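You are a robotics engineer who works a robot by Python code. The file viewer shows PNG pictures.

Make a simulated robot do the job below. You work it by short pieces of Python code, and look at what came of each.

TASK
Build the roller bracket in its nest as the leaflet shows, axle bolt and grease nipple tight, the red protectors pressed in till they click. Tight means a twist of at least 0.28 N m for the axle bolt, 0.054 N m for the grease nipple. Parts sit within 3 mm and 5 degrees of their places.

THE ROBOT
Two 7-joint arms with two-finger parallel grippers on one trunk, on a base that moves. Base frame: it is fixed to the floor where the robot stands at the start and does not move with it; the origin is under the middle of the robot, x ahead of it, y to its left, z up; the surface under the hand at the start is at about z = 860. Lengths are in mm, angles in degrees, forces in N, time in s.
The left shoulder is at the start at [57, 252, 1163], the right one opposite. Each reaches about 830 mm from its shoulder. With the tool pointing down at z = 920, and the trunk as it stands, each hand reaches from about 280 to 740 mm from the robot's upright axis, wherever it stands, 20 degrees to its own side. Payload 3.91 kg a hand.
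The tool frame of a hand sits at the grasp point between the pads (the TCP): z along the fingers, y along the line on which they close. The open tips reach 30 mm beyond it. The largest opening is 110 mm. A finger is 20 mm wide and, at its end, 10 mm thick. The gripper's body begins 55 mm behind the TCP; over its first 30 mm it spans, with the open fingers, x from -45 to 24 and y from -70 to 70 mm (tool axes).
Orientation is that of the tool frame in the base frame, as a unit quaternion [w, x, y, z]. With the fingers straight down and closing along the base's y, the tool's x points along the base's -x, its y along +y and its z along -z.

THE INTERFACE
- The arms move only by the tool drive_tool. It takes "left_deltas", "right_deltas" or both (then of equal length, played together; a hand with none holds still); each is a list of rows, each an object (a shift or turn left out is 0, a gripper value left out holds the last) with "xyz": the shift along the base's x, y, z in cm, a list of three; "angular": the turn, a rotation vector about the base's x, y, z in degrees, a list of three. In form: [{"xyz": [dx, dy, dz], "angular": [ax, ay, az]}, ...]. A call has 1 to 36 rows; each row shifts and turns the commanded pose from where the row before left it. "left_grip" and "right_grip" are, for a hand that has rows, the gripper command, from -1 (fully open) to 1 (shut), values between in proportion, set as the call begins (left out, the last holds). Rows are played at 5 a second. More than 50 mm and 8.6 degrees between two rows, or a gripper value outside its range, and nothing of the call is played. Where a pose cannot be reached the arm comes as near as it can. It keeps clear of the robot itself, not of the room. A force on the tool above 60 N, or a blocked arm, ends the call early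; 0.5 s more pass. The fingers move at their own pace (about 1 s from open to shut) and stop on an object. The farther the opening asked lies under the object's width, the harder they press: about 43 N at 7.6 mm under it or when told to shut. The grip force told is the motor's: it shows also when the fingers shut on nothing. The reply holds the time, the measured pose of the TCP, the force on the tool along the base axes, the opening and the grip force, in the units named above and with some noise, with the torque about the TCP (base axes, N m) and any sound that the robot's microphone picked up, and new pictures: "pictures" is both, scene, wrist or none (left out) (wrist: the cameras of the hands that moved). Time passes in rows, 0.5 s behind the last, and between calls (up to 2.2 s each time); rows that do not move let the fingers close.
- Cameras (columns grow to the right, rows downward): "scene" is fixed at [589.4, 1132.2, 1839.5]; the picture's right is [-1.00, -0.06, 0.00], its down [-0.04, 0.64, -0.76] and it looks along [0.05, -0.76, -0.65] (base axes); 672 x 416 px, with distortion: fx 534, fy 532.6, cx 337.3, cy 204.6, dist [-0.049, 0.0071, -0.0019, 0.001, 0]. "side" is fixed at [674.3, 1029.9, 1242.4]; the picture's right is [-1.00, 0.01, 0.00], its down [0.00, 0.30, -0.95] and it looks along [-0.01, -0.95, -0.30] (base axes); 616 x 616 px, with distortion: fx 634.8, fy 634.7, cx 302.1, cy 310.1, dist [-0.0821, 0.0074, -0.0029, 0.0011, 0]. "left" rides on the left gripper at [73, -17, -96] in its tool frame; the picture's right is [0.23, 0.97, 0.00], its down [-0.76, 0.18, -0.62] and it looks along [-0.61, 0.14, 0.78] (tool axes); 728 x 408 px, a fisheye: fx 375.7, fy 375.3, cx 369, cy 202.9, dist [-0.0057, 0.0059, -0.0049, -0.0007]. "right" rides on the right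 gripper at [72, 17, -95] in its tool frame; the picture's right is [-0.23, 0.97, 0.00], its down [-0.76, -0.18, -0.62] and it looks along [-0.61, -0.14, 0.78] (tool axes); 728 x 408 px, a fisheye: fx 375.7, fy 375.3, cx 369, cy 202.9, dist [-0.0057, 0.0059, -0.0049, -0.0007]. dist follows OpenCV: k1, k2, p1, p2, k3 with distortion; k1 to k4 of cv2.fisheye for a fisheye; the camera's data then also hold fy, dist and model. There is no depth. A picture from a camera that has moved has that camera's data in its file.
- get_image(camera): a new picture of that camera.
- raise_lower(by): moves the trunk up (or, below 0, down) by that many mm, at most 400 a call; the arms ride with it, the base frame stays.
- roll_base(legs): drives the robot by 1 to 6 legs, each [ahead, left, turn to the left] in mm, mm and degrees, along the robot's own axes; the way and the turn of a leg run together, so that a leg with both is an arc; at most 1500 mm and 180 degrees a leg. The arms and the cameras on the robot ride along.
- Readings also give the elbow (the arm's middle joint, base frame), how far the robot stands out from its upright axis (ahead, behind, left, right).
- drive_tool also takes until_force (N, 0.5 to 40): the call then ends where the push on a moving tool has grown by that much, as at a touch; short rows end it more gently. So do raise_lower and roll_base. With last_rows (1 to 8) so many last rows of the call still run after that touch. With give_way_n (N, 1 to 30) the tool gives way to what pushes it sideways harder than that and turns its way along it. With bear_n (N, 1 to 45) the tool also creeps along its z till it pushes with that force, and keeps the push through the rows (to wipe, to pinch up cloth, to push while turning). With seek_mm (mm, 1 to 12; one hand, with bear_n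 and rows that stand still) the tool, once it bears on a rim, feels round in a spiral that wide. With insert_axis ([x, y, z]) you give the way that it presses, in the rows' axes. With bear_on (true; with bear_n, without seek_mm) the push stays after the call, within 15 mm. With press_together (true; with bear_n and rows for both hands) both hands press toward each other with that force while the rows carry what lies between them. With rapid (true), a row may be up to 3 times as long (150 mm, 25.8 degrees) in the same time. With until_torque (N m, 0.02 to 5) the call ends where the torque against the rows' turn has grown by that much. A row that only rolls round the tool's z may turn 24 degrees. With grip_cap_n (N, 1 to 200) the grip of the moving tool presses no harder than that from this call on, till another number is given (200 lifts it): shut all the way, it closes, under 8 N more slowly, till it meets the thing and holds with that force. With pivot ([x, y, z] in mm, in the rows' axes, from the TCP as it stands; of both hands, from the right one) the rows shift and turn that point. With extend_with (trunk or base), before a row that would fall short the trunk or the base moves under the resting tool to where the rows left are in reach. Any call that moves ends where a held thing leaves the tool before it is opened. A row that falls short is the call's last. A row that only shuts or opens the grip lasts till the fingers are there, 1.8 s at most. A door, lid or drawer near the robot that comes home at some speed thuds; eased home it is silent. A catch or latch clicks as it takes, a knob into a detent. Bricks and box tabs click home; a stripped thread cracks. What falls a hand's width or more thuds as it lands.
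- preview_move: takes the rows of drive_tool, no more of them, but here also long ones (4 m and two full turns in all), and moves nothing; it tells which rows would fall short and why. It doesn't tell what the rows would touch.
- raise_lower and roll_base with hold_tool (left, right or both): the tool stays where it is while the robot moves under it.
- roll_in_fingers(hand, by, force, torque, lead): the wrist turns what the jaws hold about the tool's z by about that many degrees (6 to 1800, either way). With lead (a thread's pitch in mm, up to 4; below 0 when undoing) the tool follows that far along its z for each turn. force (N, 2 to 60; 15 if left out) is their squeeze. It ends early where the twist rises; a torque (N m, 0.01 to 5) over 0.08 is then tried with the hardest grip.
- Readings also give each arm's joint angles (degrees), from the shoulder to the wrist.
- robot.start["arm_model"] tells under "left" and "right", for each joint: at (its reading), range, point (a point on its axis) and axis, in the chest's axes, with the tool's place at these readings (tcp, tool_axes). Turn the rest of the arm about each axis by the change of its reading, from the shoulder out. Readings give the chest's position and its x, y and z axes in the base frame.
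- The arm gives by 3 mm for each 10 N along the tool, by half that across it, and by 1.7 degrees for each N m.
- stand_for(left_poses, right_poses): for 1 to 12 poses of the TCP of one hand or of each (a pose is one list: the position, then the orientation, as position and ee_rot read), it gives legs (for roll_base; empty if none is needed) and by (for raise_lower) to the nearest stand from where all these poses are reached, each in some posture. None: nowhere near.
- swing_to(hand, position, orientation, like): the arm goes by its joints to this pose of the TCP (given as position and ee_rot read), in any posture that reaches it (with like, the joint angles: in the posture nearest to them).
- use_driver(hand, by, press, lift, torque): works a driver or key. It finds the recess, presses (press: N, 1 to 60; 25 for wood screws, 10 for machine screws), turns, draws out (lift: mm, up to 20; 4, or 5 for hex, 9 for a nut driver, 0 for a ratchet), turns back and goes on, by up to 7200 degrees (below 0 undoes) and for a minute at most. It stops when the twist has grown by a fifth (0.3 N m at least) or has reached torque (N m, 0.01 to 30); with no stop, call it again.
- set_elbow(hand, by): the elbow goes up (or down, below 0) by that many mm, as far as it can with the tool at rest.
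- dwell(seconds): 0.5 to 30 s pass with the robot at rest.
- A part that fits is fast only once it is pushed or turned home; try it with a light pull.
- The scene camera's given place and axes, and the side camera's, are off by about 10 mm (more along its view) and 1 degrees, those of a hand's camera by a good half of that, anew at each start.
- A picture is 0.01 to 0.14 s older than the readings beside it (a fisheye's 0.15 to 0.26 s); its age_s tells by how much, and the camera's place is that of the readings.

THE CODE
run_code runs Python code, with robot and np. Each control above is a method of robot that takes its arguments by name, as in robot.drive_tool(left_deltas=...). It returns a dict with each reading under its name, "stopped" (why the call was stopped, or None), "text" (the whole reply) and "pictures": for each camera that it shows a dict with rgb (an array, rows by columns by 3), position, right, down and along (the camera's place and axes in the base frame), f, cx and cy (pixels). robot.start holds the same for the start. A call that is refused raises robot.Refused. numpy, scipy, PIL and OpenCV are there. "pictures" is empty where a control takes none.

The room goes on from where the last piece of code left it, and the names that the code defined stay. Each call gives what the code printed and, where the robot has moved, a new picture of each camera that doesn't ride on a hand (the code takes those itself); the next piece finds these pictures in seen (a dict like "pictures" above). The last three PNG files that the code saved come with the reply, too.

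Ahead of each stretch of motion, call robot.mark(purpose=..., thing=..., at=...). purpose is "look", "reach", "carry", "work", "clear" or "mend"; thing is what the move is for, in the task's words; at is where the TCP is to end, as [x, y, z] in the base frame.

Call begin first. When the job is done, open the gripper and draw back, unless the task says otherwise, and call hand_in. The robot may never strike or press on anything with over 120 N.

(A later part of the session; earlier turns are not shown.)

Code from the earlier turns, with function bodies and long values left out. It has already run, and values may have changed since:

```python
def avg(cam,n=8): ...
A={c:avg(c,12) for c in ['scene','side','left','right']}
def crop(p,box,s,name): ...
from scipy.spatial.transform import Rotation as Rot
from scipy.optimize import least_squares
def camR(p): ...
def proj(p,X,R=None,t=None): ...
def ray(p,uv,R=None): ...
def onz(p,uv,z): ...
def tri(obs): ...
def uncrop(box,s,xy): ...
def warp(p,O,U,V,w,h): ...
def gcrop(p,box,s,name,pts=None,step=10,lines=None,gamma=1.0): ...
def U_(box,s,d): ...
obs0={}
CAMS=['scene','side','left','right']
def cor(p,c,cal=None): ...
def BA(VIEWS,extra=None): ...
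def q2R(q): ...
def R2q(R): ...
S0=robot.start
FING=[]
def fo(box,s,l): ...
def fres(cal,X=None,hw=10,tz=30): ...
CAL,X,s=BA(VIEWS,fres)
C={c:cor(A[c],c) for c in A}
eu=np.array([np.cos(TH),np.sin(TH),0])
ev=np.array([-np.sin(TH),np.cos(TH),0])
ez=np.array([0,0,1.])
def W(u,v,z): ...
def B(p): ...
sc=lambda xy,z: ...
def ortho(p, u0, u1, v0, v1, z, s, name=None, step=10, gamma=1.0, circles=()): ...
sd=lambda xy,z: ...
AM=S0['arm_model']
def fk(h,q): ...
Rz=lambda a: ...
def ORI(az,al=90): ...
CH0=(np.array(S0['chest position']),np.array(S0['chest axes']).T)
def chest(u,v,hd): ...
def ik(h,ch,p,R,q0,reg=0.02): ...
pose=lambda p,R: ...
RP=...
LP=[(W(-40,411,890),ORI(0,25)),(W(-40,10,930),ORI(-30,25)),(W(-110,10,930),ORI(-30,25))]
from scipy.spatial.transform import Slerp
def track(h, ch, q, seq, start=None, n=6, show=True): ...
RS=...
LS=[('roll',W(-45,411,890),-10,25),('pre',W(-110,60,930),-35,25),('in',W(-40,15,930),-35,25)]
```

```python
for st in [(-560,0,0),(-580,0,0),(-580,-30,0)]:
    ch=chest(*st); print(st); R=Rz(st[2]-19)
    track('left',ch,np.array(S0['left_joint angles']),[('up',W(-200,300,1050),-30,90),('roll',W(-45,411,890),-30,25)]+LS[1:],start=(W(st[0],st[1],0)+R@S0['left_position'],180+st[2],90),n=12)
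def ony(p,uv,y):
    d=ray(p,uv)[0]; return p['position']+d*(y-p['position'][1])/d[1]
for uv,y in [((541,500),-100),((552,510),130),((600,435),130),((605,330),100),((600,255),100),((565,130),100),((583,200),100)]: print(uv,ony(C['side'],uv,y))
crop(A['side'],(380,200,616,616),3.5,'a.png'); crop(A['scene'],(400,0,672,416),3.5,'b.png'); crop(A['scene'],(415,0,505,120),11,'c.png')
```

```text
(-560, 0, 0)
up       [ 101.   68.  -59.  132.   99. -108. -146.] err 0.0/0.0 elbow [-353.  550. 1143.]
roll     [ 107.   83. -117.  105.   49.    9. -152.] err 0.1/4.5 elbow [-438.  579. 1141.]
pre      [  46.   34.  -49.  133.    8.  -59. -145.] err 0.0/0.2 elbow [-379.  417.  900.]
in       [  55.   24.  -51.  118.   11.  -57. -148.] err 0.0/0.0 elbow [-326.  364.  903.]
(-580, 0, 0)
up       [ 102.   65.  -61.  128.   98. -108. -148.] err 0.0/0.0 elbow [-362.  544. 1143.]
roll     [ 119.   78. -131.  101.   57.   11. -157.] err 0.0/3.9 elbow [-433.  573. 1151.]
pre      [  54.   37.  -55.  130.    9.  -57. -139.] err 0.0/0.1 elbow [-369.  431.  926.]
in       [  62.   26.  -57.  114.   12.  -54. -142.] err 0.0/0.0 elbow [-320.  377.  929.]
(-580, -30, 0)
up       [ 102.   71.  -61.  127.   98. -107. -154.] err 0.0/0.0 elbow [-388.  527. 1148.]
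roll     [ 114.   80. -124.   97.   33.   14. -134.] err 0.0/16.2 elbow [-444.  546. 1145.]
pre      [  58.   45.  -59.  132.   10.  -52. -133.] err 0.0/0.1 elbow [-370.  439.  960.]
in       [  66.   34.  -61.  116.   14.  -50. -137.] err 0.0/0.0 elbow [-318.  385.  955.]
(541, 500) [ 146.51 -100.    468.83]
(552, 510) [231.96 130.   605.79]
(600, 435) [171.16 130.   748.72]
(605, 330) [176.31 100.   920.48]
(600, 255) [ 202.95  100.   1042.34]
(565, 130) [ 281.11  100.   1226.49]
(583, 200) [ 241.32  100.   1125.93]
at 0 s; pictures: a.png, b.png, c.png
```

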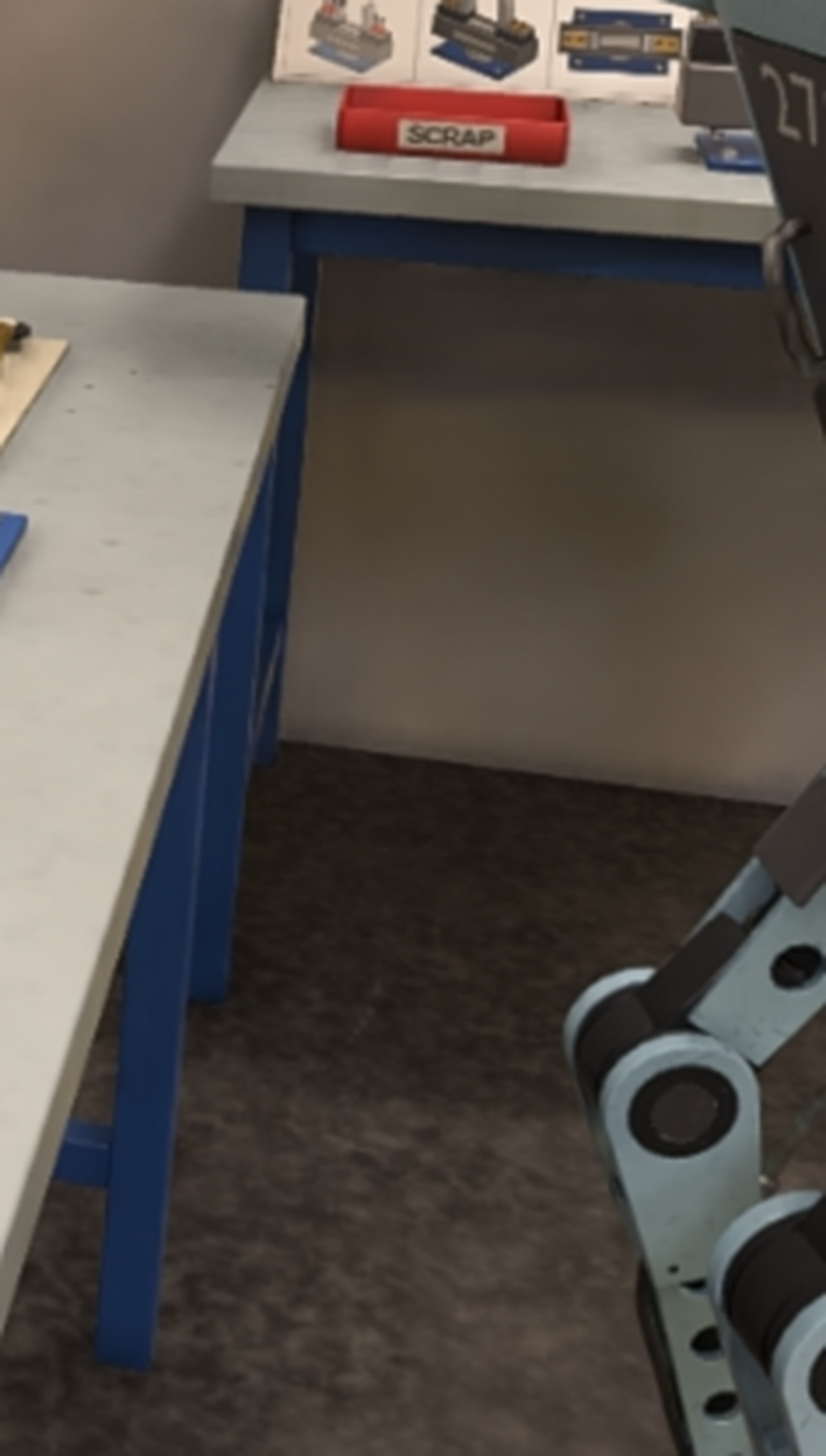

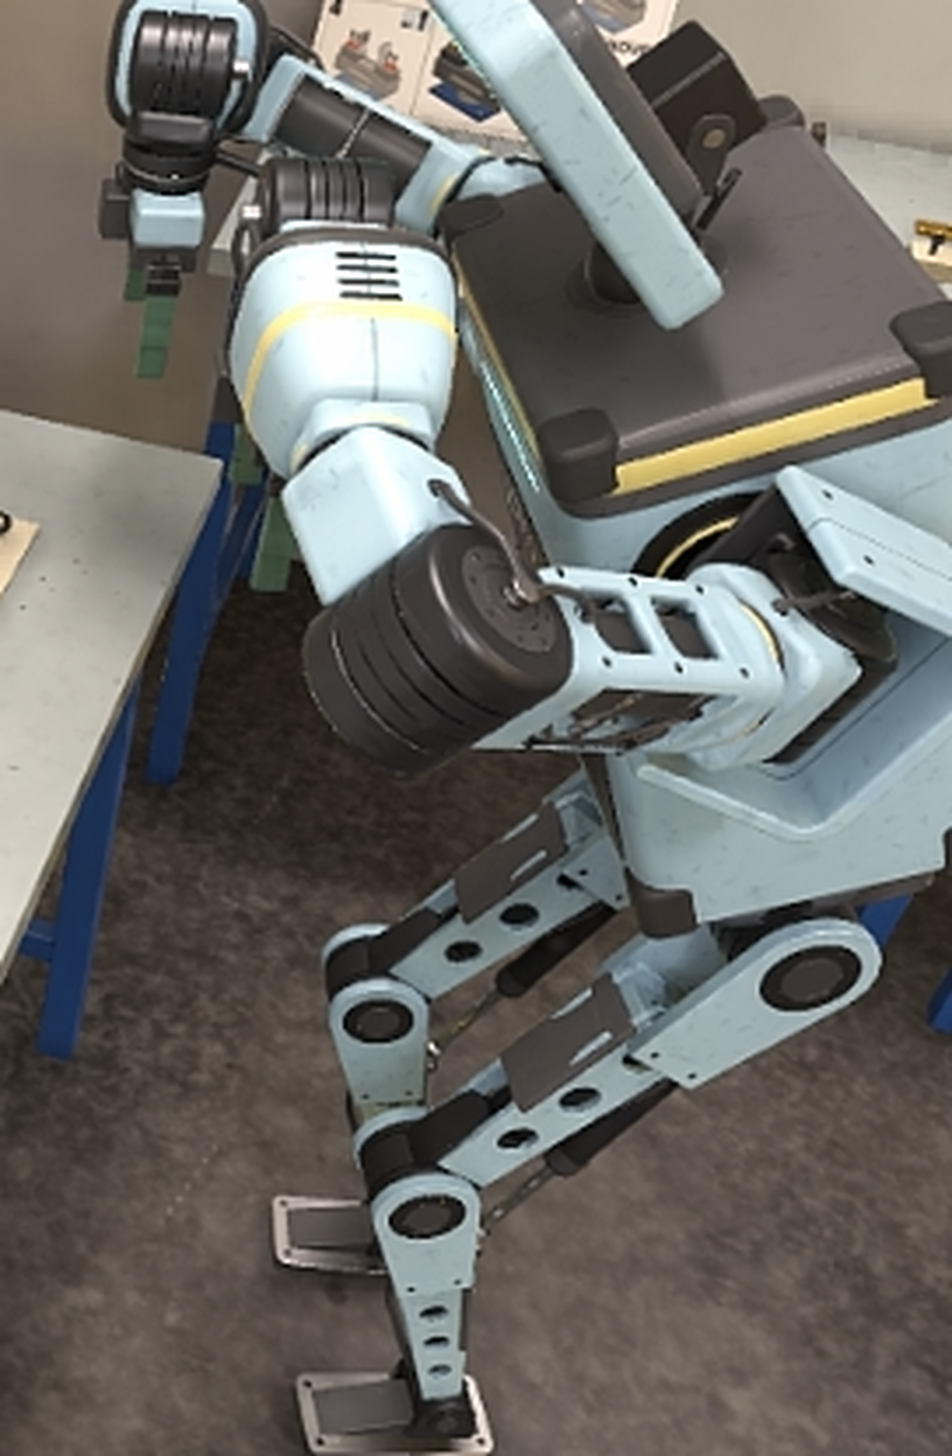

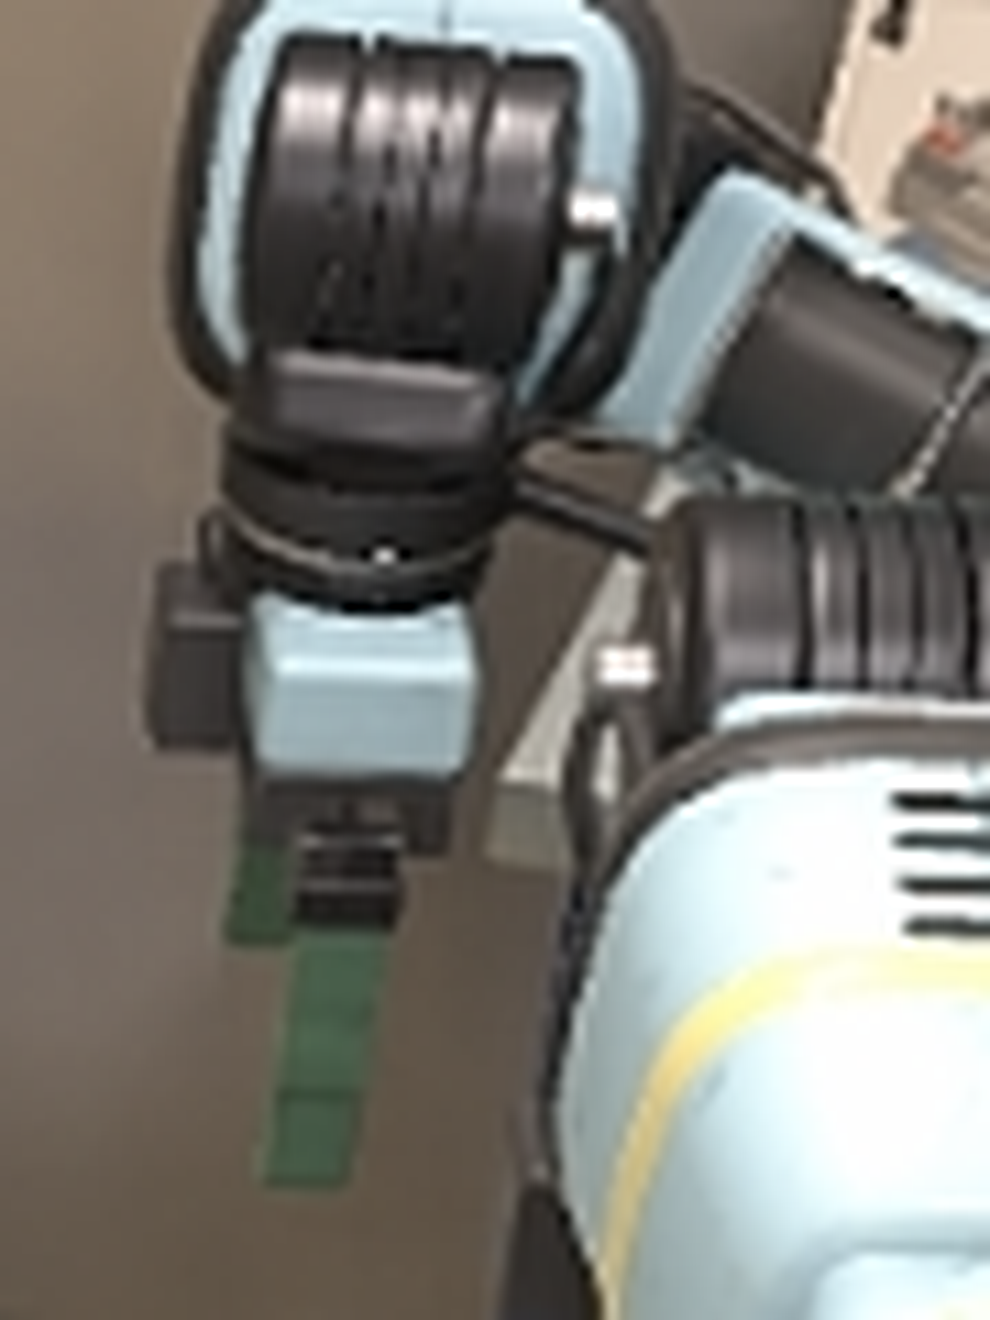

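```python
ST=dict(S0)
def show(r,hs=('left','right')):
    global ST; ST=r
    print('t',r['time_s'],'stopped:',r['stopped'])
    for h in hs:
        R=q2R(r[h+'_ee_rot']); f=np.array(r[h+'_wrist_force']); m=np.array(r[h+'_moment'])
        Rb=np.stack([eu,ev,ez])@R
        az=np.degrees(np.arctan2(Rb[0,1],-Rb[1,1])); roll=np.degrees(np.arcsin(Rb[2,1])); al=np.degrees(np.arctan2(-Rb[2,2],Rb[2,0]))
        print(' ',h,B(r[h+'_position']),'az %.2f al %.2f roll %.2f'%(az,al,roll),'F',np.array([f@eu,f@ev,f[2]]),'M',np.array([m@eu,m@ev,m[2]]),'gap',r[h+'_finger_gap'],r[h+'_finger_force'],'q',np.round(r[h+'_joint angles']))
    known=('time_s','left_','right_','trunk','robot x','stands','chest')
    for l in r['text'].split('\n'):
        if not l.startswith(known) or 'mean' in l: print('  >',l)
def leg_to(u,v,hd):
    x,y,h=ST['robot x, y, heading']; d=W(u,v,0)-[x,y,0]; th=hd-19-h
    a=Rz(-h-th/2)@d/np.sinc(np.radians(th/2)/np.pi)
    return [float(a[0]),float(a[1]),float(th)]
def mark(p,t,at): robot.mark(purpose=p,thing=t,at=[float(a) for a in at])
mark('reach','bracket',W(310,-235,932))
l=leg_to(-335,-40,0); print(l)
r=robot.roll_base(legs=[l]); show(r); print(r['text'])
```

```text
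[278.10499578028487, 213.7403056574494, -19.0]
t 2.9 stopped: None
  left [  12.84   84.26 1174.9 ] az 180.00 al 90.11 roll 0.02 F [-0.02 -1.17  0.5 ] M [-0.05 -0.01 -0.02] gap 109.7 0.1 q [ 138.   35.  -77.  119.  120. -102.   90.]
  right [  59.2 -219.6 1146.2] az 179.89 al 89.89 roll -0.02 F [ 0.2  -0.57  0.5 ] M [-0.01  0.01  0.01] gap 110.2 0.1 q [ 125.   43.  -70.  118.  -69.  110. -100.]
time_s: 2.9
left_position: [676.6, 166.7, 1174.9]
left_ee_rot: [0.001, 0.165, 0.986, 0.0]
left_wrist_force: [-0.4, -1.1, 0.5]
left_moment: [-0.05, 0.01, -0.02]
left_finger_gap: 109.7
left_finger_force: 0.1
left_joint angles: [138.0, 34.7, -77.4, 119.2, 120.5, -102.0, 90.1]
left_elbow: [750.2, 456.9, 1286.1]
right_position: [621.5, -135.7, 1146.2]
right_ee_rot: [-0.001, 0.166, 0.986, 0.0]
right_wrist_force: [0.0, -0.6, 0.5]
right_moment: [-0.01, 0.01, 0.01]
right_finger_gap: 110.2
right_finger_force: 0.1
right_joint angles: [124.9, 43.2, -70.1, 117.8, -69.3, 109.7, -100.3]
right_elbow: [457.6, -371.7, 1224.8]
trunk travel left (down, up): [-424.0, 90.0]
robot x, y, heading: [308.8, 166.1, -18.8]
stands out: [437.0, 280.0, 485.0, 531.0]
chest position: [346.5, 153.1, 1172.0]
chest axes: [[0.8628, -0.2966, -0.4094], [0.325, 0.9457, -0.0002], [0.3872, -0.1329, 0.9124]]
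at 3 s; pictures: scene, side
```

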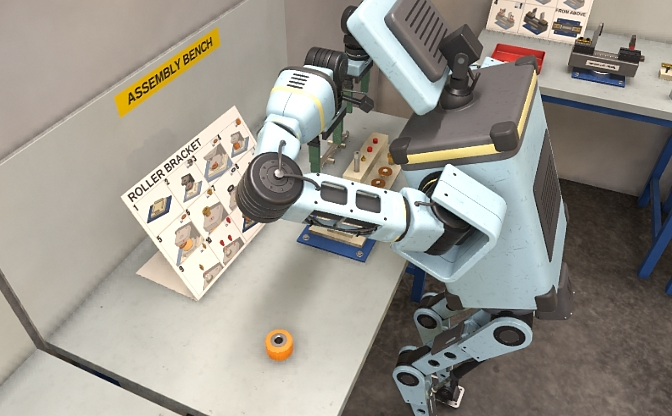

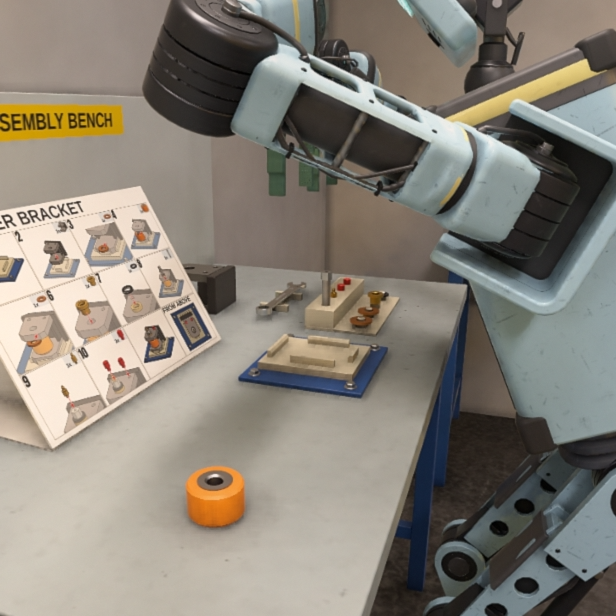

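```python
SN={}
def snap(name,cam,n=5):
    p=avg(cam,n); p['cam']=cam
    if cam in('left','right'):
        p['tcp']=np.array(ST[cam+'_position']); p['R']=q2R(ST[cam+'_ee_rot']); p['gap']=ST[cam+'_finger_gap']
        print(name,'cam in tool',p['R'].T@(p['position']-p['tcp']), np.degrees(Rot.from_matrix(p['R'].T@camR(p)@(q2R(S0[cam+'_ee_rot']).T@camR(A[cam])).T).as_rotvec()))
    p['ST']={k:v for k,v in ST.items() if k!='pictures'}
    SN[name]=p; return p
snap('r1','right'); snap('l1','left')
gcrop(SN['r1'],(0,0,728,408),2,'a.png',step=50); gcrop(SN['l1'],(0,0,728,408),2,'b.png',step=50)
```

```text
r1 cam in tool [ 72.82  17.77 -94.36] [ 0.05 -0.08 -0.09]
l1 cam in tool [ 71.11 -17.75 -95.85] [ 0.    0.16 -0.01]
at 3 s; pictures: a.png, b.png
```

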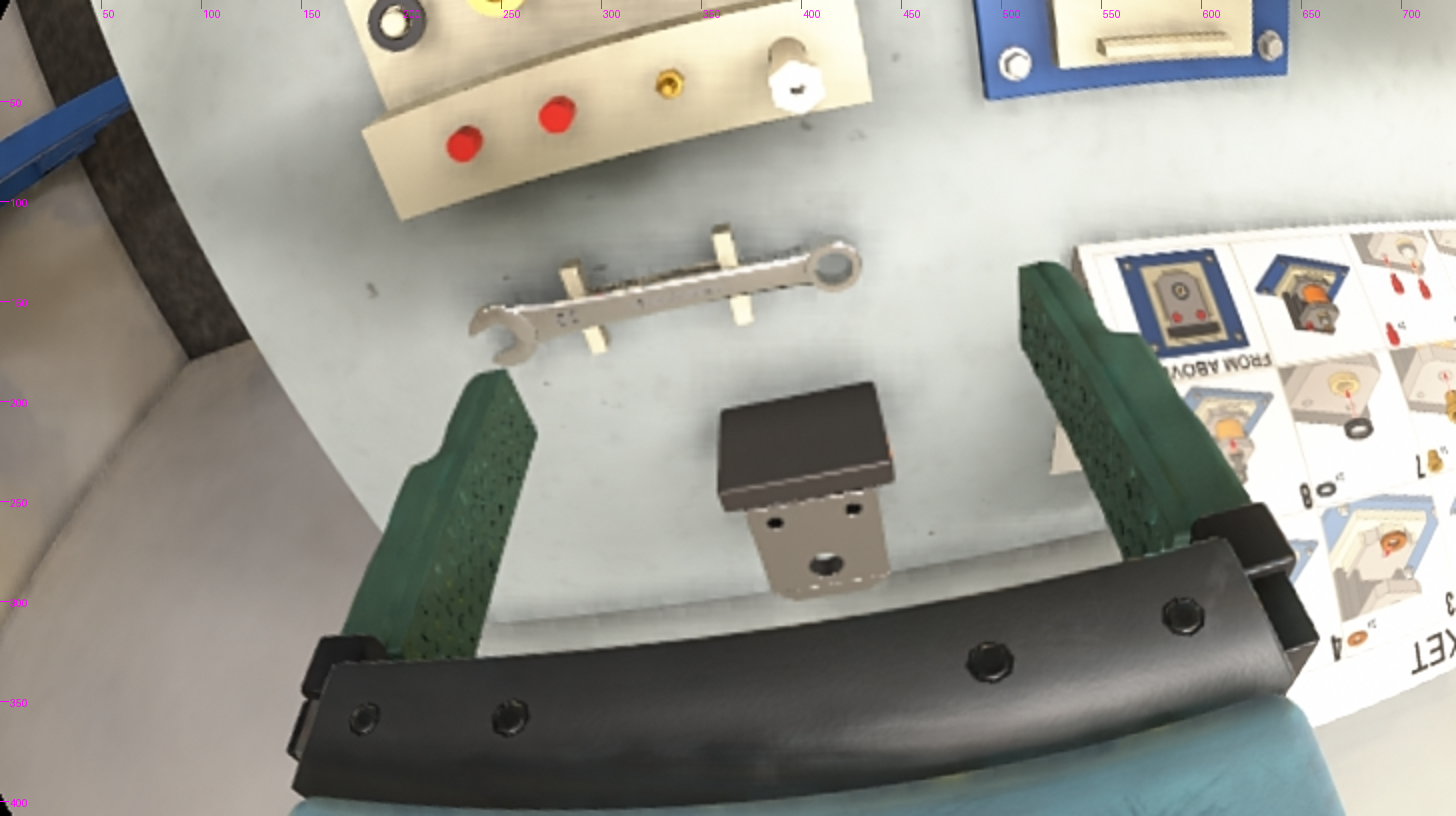

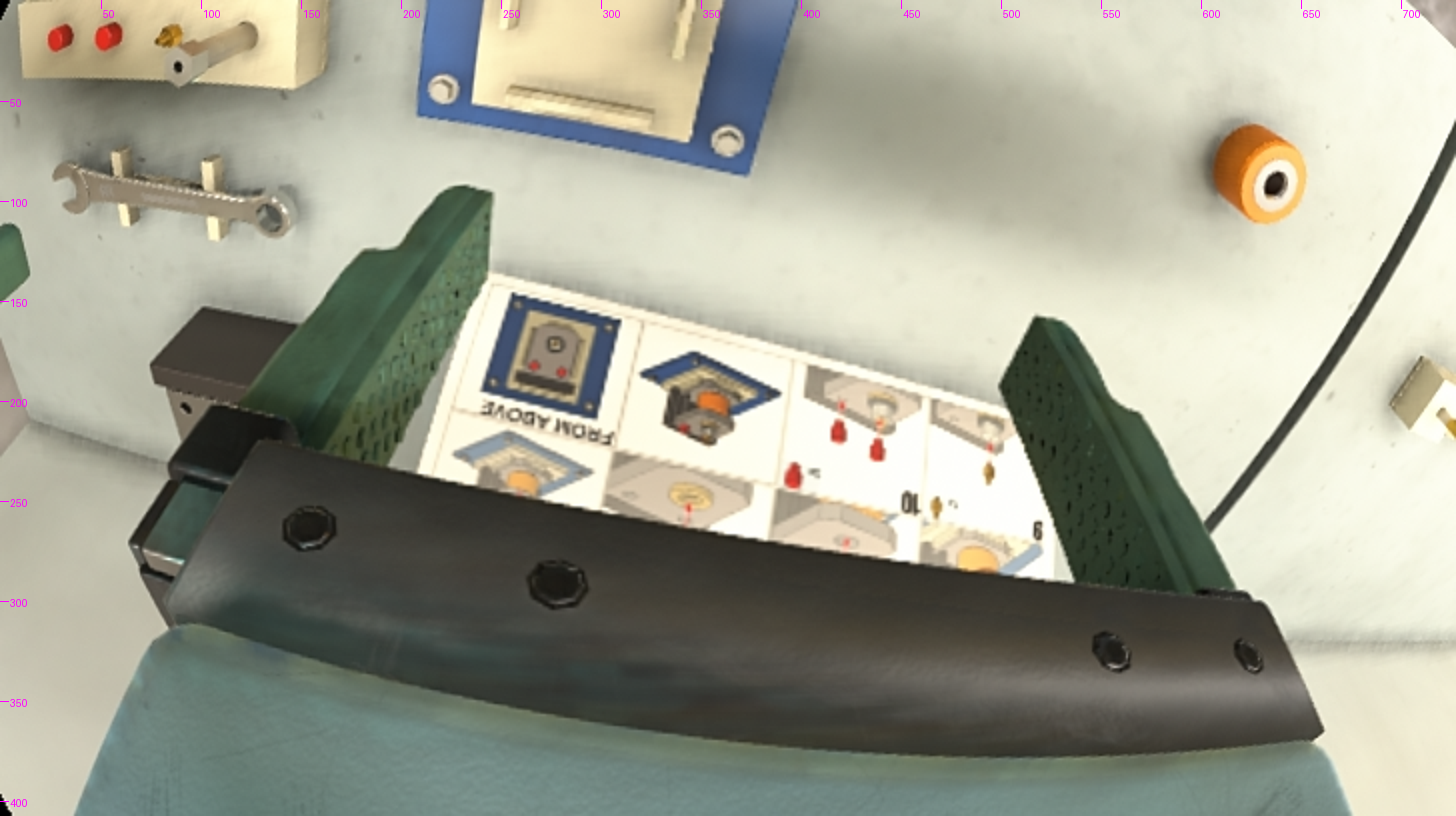

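```python
for i in range(4):
    p=robot.get_image(camera='right')['pictures']['right']; print(p['position'],p['along'],p['age_s'])
np.set_printoptions(precision=3)
for a,b in [(A['left'],A['right']),(SN['l1'],SN['r1'])]:
    print(camR(a).T@(b['position']-a['position']), np.degrees(Rot.from_matrix(camR(a).T@camR(b)).as_rotvec()), a['position'],b['position'])
np.set_printoptions(precision=2)
q=cor(SN['r1'],'right'); pts=proj(q,np.array(list(X.values())))
gcrop(SN['r1'],(345,180,460,310),10,'a.png',pts=pts,gamma=.7)
gcrop(SN['r1'],(170,0,450,120),6,'b.png',pts=pts)
q=cor(SN['l1'],'left'); pts=proj(q,np.array(list(X.values())))
gcrop(SN['l1'],(0,0,410,220),4,'c.png',pts=pts)
```

```text
[ 558.7  -95.1 1240.7] [ 0.53 -0.33 -0.78] 0.221
[ 558.7  -95.1 1240.7] [ 0.53 -0.33 -0.78] 0.221
[ 558.7  -95.1 1240.7] [ 0.53 -0.33 -0.78] 0.221
[ 558.7  -95.1 1240.7] [ 0.53 -0.33 -0.78] 0.221
[-273.916  -32.471   13.877] [  0.098 -16.238  20.629] [ 273.7  102.9 1270.5] [ 319.7 -167.7 1239.9]
[-271.317  -32.278   12.985] [  0.084 -16.327  20.606] [ 603.4  173.1 1270.6] [ 558.7  -95.1 1240.7]
at 3 s; pictures: a.png, b.png, c.png
```

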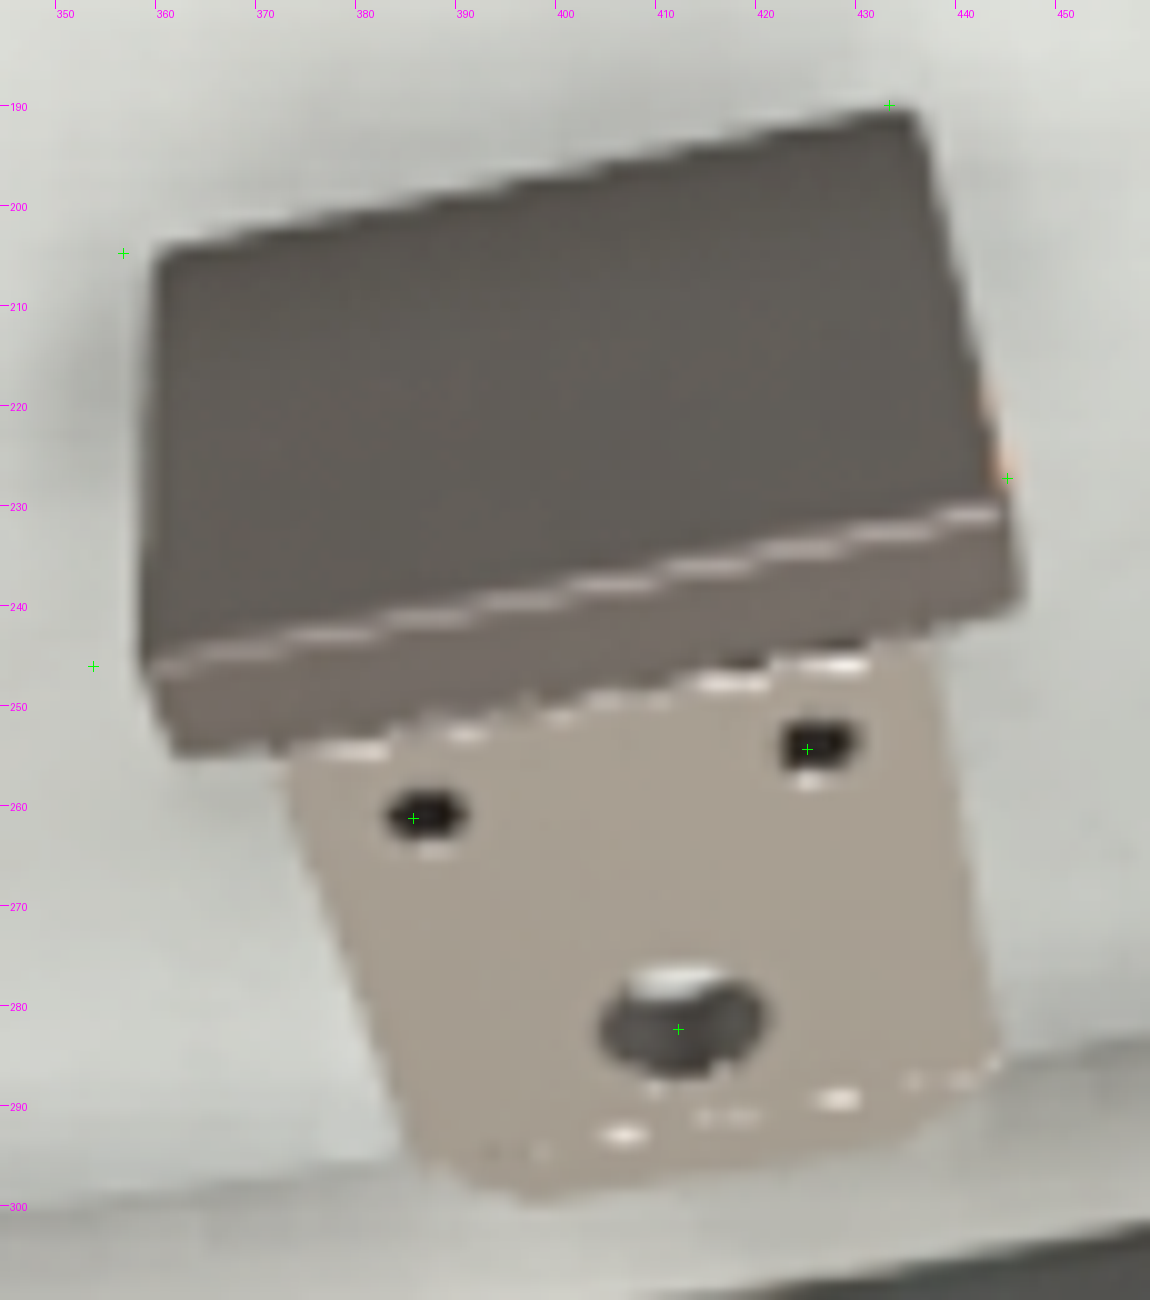

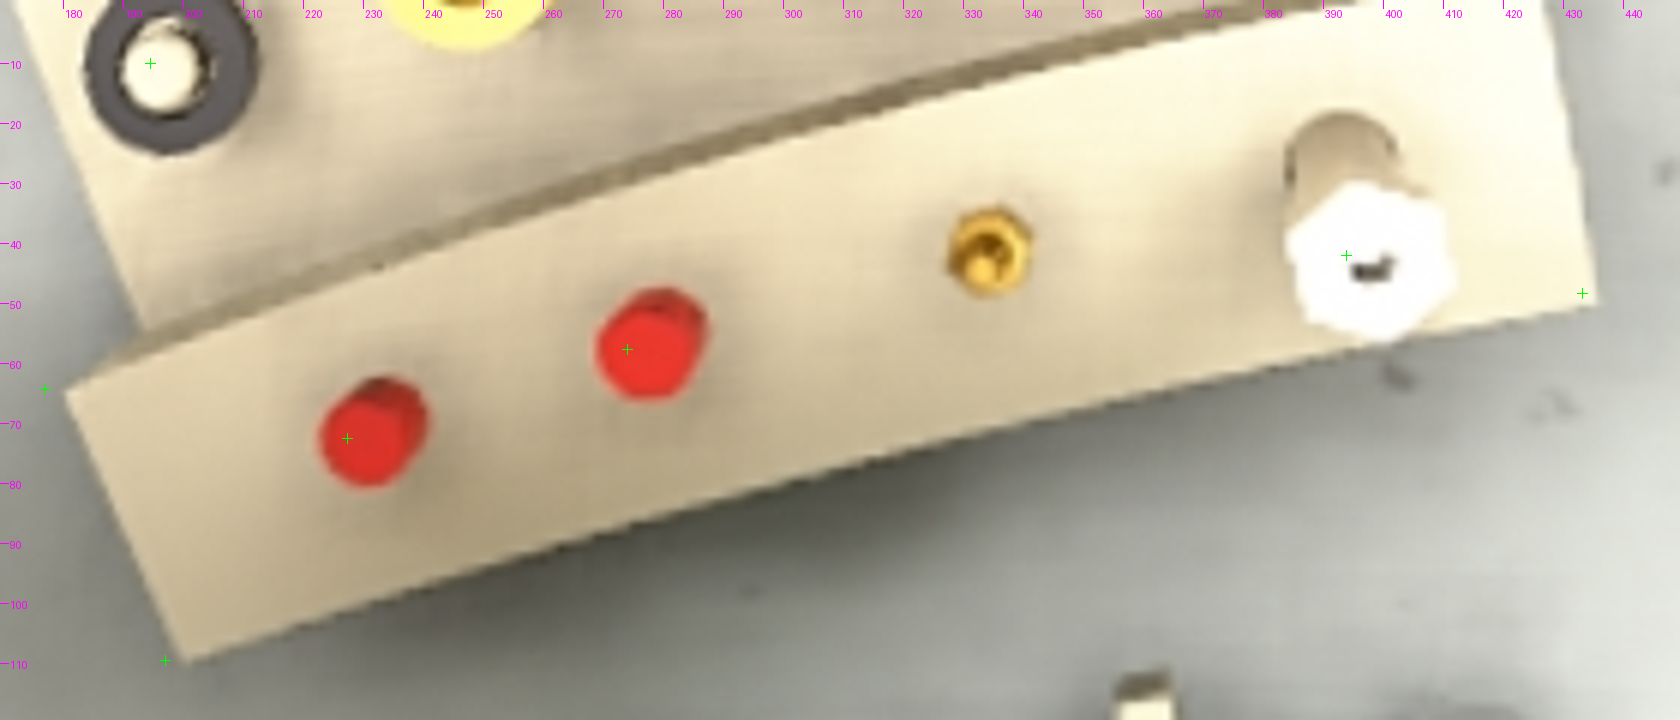

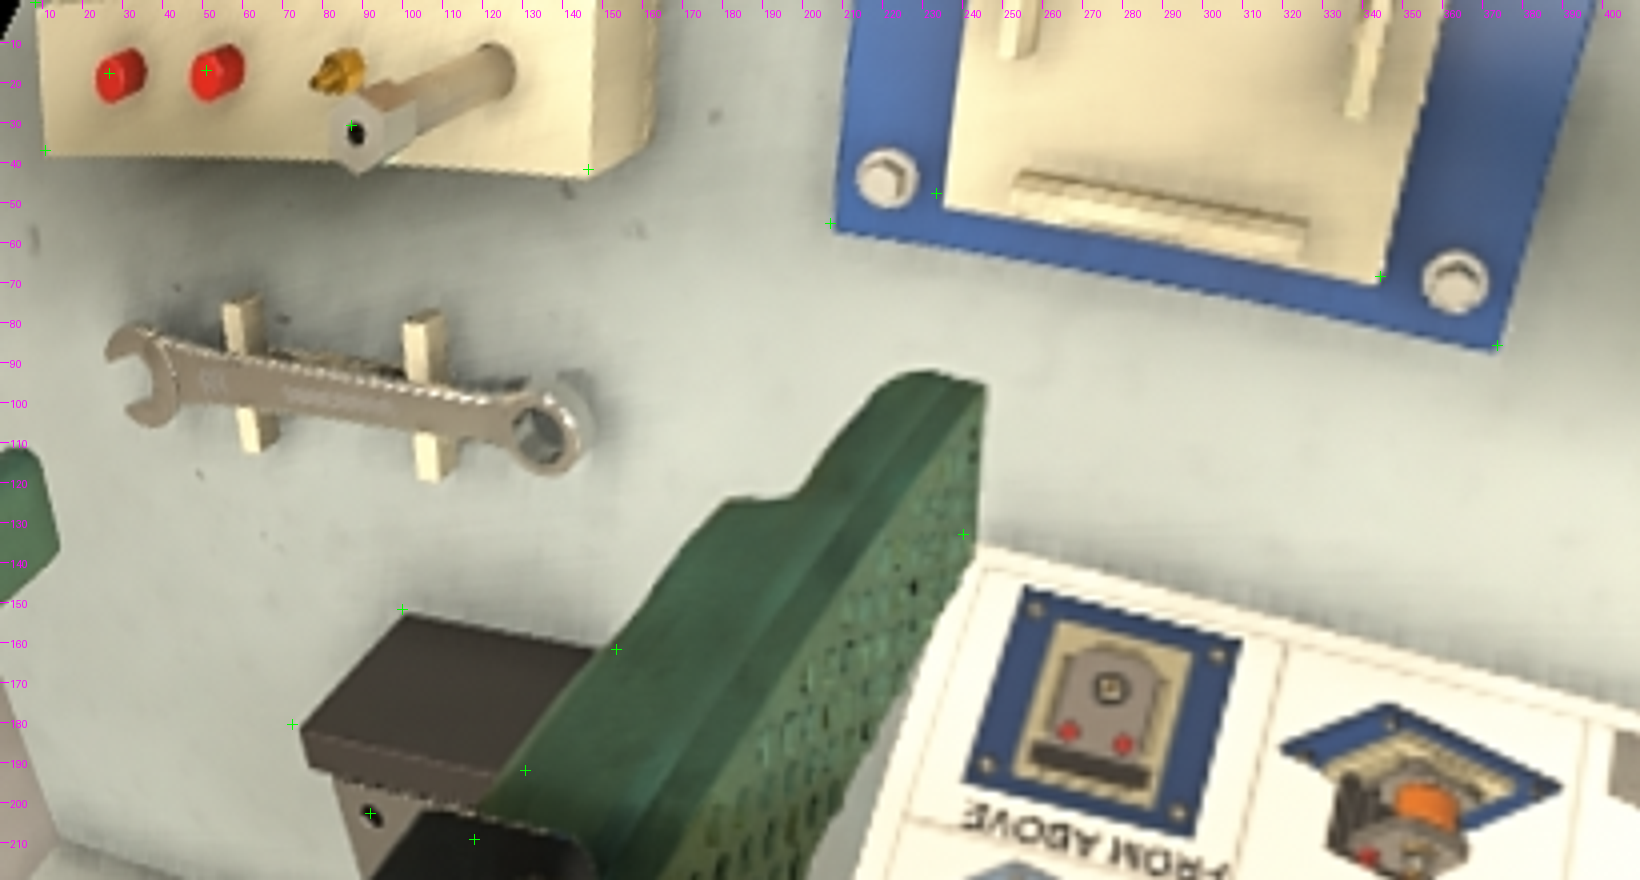

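```python
for h in('left','right'):
    A[h]['tcp']=np.array(S0[h+'_position']); A[h]['R']=q2R(S0[h+'_ee_rot']); A[h]['gap']=110.
for c in A: A[c]['cam']=c; SN[c+'0']=A[c]
MNT={'left':(np.array([72.3,-17.2,-95.7]),A['left']['R'].T@camR(A['left'])),'right':(np.array([72.2,16.8,-94.7]),A['right']['R'].T@camR(A['right']))}
OBS={c+'0':dict(obs0[c]) for c in A}
for c in('scene0','side0'):
    for k in('pL','pR'): OBS[c].pop(k)
OBS['r1']={**U_((345,180),10,dict(qR=(158,250),qL=(917,105),pR=(150,672),pL=(1002,512),hR=(426,820),hL=(818,750),H=(684,1024))),**U_((170,0),6,dict(blk=(172,69),kNR=(66,393),kFR=(186,665),kFL=(1600,303),red1=(366,441),red2=(646,356),bolt=(1370,262),nip=(984,268))),**U_((0,0),2,dict(bFR=(988,100),bFL=(1287,75),cFR=(1059,68),cFL=(1252,55)))}
OBS['l1']={**U_((0,0),4,dict(kFR=(46,155),kFL=(592,179),bolt=(356,133),red1=(112,82),red2=(207,78),bFR=(836,231),bFL=(1499,354),cFR=(943,207),cFL=(1380,285),qR=(404,611),pR=(301,731),hR=(372,817),nip=(316,86))),**U_((0,0),2,dict(roll=(1275,184)))}
OBS['side0']['nip']=uncrop((170,245),6,(983,262)); OBS['right0']['nip']=uncrop((280,90),6,(905,764))
DV={}
def cor(p,c=None,cal=None,dv=None):
    c=p['cam']; x=CAL[c] if cal is None else cal; q=dict(p)
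    if c in MNT:
        dv=p.get('dv',np.zeros(6)) if dv is None else dv
        # mean of the two noisy orientation readings
        Ra=p['R']; Rb=camR(p)@MNT[c][1].T; Rt=Ra@Rot.from_rotvec(.5*Rot.from_matrix(Ra.T@Rb).as_rotvec()).as_matrix()
        Rt=Rot.from_rotvec(np.radians(dv[3:])).as_matrix()@Rt; t=p['tcp']+dv[:3]
        R=Rt@MNT[c][1]; pos=t+Rt@MNT[c][0]; q['Rt']=Rt; q['t']=t
    else: R=camR(p); pos=p['position']
    R2=R@Rot.from_rotvec(np.radians(x[3:])).as_matrix()
    q['position']=pos+R@x[:3]; q['right'],q['down'],q['along']=R2.T
    return q
def toolcam(h,p=None,cal=None):
    q=dict(A[h] if p is None else p); x=CAL[h] if cal is None else cal; R=MNT[h][1]
    q['position']=MNT[h][0]+R@x[:3]; q['right'],q['down'],q['along']=(R@Rot.from_rotvec(np.radians(x[3:])).as_matrix()).T
    return q
FP=np.array([10.,30.])
def fres(cal,fp):
    r=[]
    for c,p,t,R,l in FING:
        if c in MNT: q=toolcam(c,None,cal[c]); t=np.zeros(3); R=np.eye(3)
        else: q=cor(p,c,cal[c])
        for sx,y,uv in l: r.append((proj(q,t+R@np.array([sx*fp[0],y,fp[1]]))-uv)/(1.0 if c in MNT else .7))
    return np.concatenate(r)
GRP=[('bNR','bNL','bFL','bFR'),('cNR','cNL','cFL','cFR'),('kFR','kNR','kFL','kNL'),('tNR','tNL'),('qL','qR'),('lBR','lBL'),('cu1','cu2'),('H','hR','hL')]
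def BA():
    global CAL,X,FP
    names=sorted({k for o in OBS.values() for k in o if sum(k in oo for oo in OBS.values())>1})
    hv=[v for v in OBS if SN[v]['cam'] in MNT]
    X0=np.array([tri([(cor(SN[v]),o[k]) for v,o in OBS.items() if k in o])[0] for k in names]); n0=26+6*len(hv)
    def un(x): return {c:x[6*i:6*i+6] for i,c in enumerate(CAMS)},x[24:26],dict(zip(hv,x[26:n0].reshape(-1,6))),dict(zip(names,x[n0:].reshape(-1,3)))
    def f(x):
        cal,fp,dv,X=un(x); r=[]
        for v,o in OBS.items():
            p=SN[v]; ks=[k for k in o if k in X]
            r.append(((proj(cor(p,None,cal[p['cam']],dv.get(v)),np.array([X[k] for k in ks]))-np.array([o[k] for k in ks]))/0.5).ravel())
        for c in CAMS: r.append(cal[c]/(np.array([8,8,14,.8,.8,.8]) if c not in MNT else np.array([5,5,9,.5,.5,.5])))
        for v in hv: r.append(dv[v]/[.35,.35,.35,.07,.07,.07])
        for grp in GRP:
            z=np.array([X[k][2] for k in grp if k in X]); r.append((z-z.mean())/0.3)
        r.append(fres(cal,fp)); r.append((fp-[10,30])/.4)
        return np.concatenate(r)
    s=least_squares(f,np.r_[np.concatenate([CAL[c] for c in CAMS]),FP,np.zeros(6*len(hv)),X0.ravel()],loss='soft_l1',x_scale='jac',max_nfev=30)
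    CAL,FP,dv,X=un(s.x)
    for v in hv: SN[v]['dv']=dv[v]
    sd=np.sqrt(np.diag(np.linalg.inv(s.jac.T@s.jac)))
    print('rms',np.sqrt(np.mean(s.fun**2)),FP)
    for i,c in enumerate(CAMS): print(c,CAL[c],sd[6*i:6*i+6])
    return dict(zip(names,sd[n0:].reshape(-1,3)))
sdv=BA()
for k in X: print(k,B(X[k]),sdv[k])
print(fres(CAL,FP).reshape(-1,8))
```

```text
rms 0.5388028045026457 [ 9.64 30.01]
scene [ -4.42  -1.49 -12.82  -0.77   0.16  -0.32] [4.54 4.37 4.03 0.17 0.17 0.16]
side [ -6.72   0.35 -10.47  -0.12   0.75  -0.29] [2.36 1.79 2.49 0.09 0.11 0.12]
left [-4.51  2.36 -0.08  0.18 -0.04 -0.71] [0.47 0.55 0.73 0.15 0.13 0.1 ]
right [ -4.66  -7.94 -13.11   0.34  -0.24   0.15] [0.54 0.59 0.77 0.16 0.12 0.1 ]
H [ 350.11 -236.11  935.26] [1.59 1.34 1.52]
bFL [ 94.74 101.51 863.68] [1.1  0.92 1.16]
bFR [ 93.93 -98.16 863.78] [0.96 0.78 1.14]
bNL [-94.6  100.93 863.8 ] [1.01 1.04 1.12]
bNR [-95.31 -97.61 863.8 ] [0.88 0.89 1.12]
blk [ -26.28 -383.23  875.39] [0.87 0.84 1.36]
bolt [  44.25 -199.02  961.22] [0.69 0.56 1.03]
bush [ -26.58 -319.96  893.41] [0.85 0.78 1.24]
cFL [ 77.81  63.94 876.29] [1.01 0.87 1.1 ]
cFR [ 77.38 -61.   876.3 ] [0.96 0.74 1.1 ]
cNL [-72.01  63.82 876.42] [1.04 0.94 1.09]
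cNR [-72.7  -60.77 876.27] [0.84 0.79 1.07]
cu1 [ -26.48 -256.94  875.52] [0.83 0.74 1.1 ]
cu2 [ -26.27 -194.06  875.51] [0.88 0.81 1.1 ]
hL [ 302.09 -212.58  935.35] [1.36 1.09 1.52]
hR [ 302.49 -260.95  935.37] [1.22 1.2  1.51]
kFL [  74.38 -163.5   896.75] [0.84 0.67 1.08]
kFR [  73.65 -414.95  896.75] [0.87 0.95 1.1 ]
kNL [  18.84 -164.14  896.75] [0.93 0.84 1.08]
kNR [  18.74 -414.72  896.73] [0.81 0.88 1.09]
lBL [219.11 373.44 861.05] [1.81 1.64 1.65]
lBR [192.85 -49.34 861.03] [1.27 1.18 1.64]
lTR [ 345.78  -62.04 1122.54] [1.88 4.44 1.8 ]
nip [  44.03 -254.15  913.89] [0.8  0.66 1.21]
pR [ 269.93 -287.05  935.04] [1.61 1.57 2.11]
qL [ 268.34 -186.01  857.86] [1.3  1.02 1.58]
qR [ 268.78 -288.09  857.82] [1.24 1.33 1.59]
red1 [  43.8  -359.39  907.57] [0.82 0.82 1.22]
red2 [  44.28 -309.68  907.18] [0.8  0.74 1.18]
roll [-16.13 412.98 892.84] [1.43 1.75 1.25]
tNL [ -61.05 -163.61  862.4 ] [0.9  0.88 1.26]
tNR [ -61.3  -413.32  862.6 ] [0.88 0.96 1.27]
[[ 0.9  -0.15  1.36  0.29 -0.53  0.68 -1.14 -1.42]
 [ 0.72 -0.02 -0.29  0.65  0.52 -0.75 -1.21  0.18]
 [ 1.5  -0.45  0.63 -0.49  0.35 -0.44 -0.03 -0.14]
 [ 1.22 -0.47  0.56 -0.2  -0.65 -0.45 -0.26  0.07]]
at 3 s; pictures: none, as the robot has not moved
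```

```python
CMD={h:[np.array(ST[h+'_position']),q2R(ST[h+'_ee_rot'])] for h in('left','right')}
def sync(*hs):
    for h in hs: CMD[h]=[np.array(ST[h+'_position']),q2R(ST[h+'_ee_rot'])]
def path(h,wps,v=40.,w=7.5,n=None,blend=.12,start=None):
    p0,R0=CMD[h] if start is None else start
    ps=[p0]+[np.array(a[0],float) for a in wps]; Rs=[R0]
    for a in wps: Rs.append(Rs[-1] if a[1] is None else a[1])
    cost=[max(np.linalg.norm(ps[i+1]-ps[i])/v,np.degrees(Rot.from_matrix(Rs[i+1]@Rs[i].T).magnitude())/w,1e-3) for i in range(len(wps))]
    T=np.r_[0,np.cumsum(cost)]; sl=Slerp(T,Rot.from_matrix(Rs)); ps=np.array(ps)
    n=n or max(1,int(np.ceil(T[-1]+(1.6 if T[-1]>1.5 else 0))))
    vel=np.ones(n)
    if n>=5: vel[[0,-1]]=.4; vel[[1,-2]]=.8
    elif n>=3: vel[[0,-1]]=.6
    s=np.clip(np.cumsum(vel)/vel.sum()*T[-1],0,T[-1])
    P_=lambda t:np.array([np.interp(t,T,ps[:,k]) for k in range(3)]).T
    out=[]
    for t in s:
        d=min(t,T[-1]-t,blend*T[-1]); out.append((P_(np.linspace(t-d,t+d,9)).mean(0),sl(t).as_matrix()))
    return out
def rows(h,poses,start=None):
    p,R=CMD[h] if start is None else start; out=[]
    for p2,R2 in poses:
        out.append({'xyz':[float(a) for a in (p2-p)/10],'angular':[float(a) for a in np.degrees(Rot.from_matrix(R2@R.T).as_rotvec())]}); p,R=p2,R2
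    return out
G=lambda mm:float(np.clip(1-2*mm/110,-1,1))
def plan(hold=0,**k):
    ps={h:path(h,*a) if isinstance(a,tuple) else path(h,a) for h,a in k.items()}
    return ps
def drive(ps,grip=None,hold=0,preview=False,**kw):
    n=max(len(p) for p in ps.values())+hold; args={}
    for h,p in ps.items():
        p=list(p) or [tuple(CMD[h])]
        args[h+'_deltas']=rows(h,p+[p[-1]]*(n-len(p)))
    if preview:
        r=robot.preview_move(**args); print(n,'rows:',r['text']); return r
    for h,g in (grip or {}).items(): args[h+'_grip']=G(g)
    r=robot.drive_tool(**args,**kw); show(r,list(ps))
    for h,p in ps.items():
        if len(p): CMD[h]=list(p[-1])
        print('  meas-cmd',B(r[h+'_position'])-B(CMD[h][0]),np.degrees(Rot.from_matrix(q2R(r[h+'_ee_rot'])@CMD[h][1].T).as_rotvec()))
        if r['stopped']: sync(h)
    return r
p=path('right',[(W(300,-237,1040),ORI(180)),(W(308,-237,990),None)])
drive({'right':p+[(W(310,-237,930),ORI(180))]},preview=True)
mark('reach','bracket',W(310,-237,930))
drive({'right':p})
snap('r2','right'); gcrop(SN['r2'],(0,0,728,408),2,'a.png',step=50,pts=proj(cor(SN['r2']),np.array(list(X.values()))))
```

```text
11 rows: every row is in reach
t 5.4 stopped: None
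  right [ 307.41 -238.63  989.4 ] az 179.89 al 89.89 roll -0.02 F [-0.73  0.59 -0.6 ] M [-0.01  0.02 -0.02] gap 110.2 0.1 q [ 116.   24.  -91.   60.  -88.   91. -144.]
  > right joints allow a turn about the tool's z of: [310.0, -20.0]
  meas-cmd [-0.59 -1.63 -0.6 ] [ 0.02  0.11 -0.11]
r2 cam in tool [ 72.3   16.89 -93.16] [ 0.06 -0.01 -0.02]
at 5 s; pictures: scene, side, a.png
```

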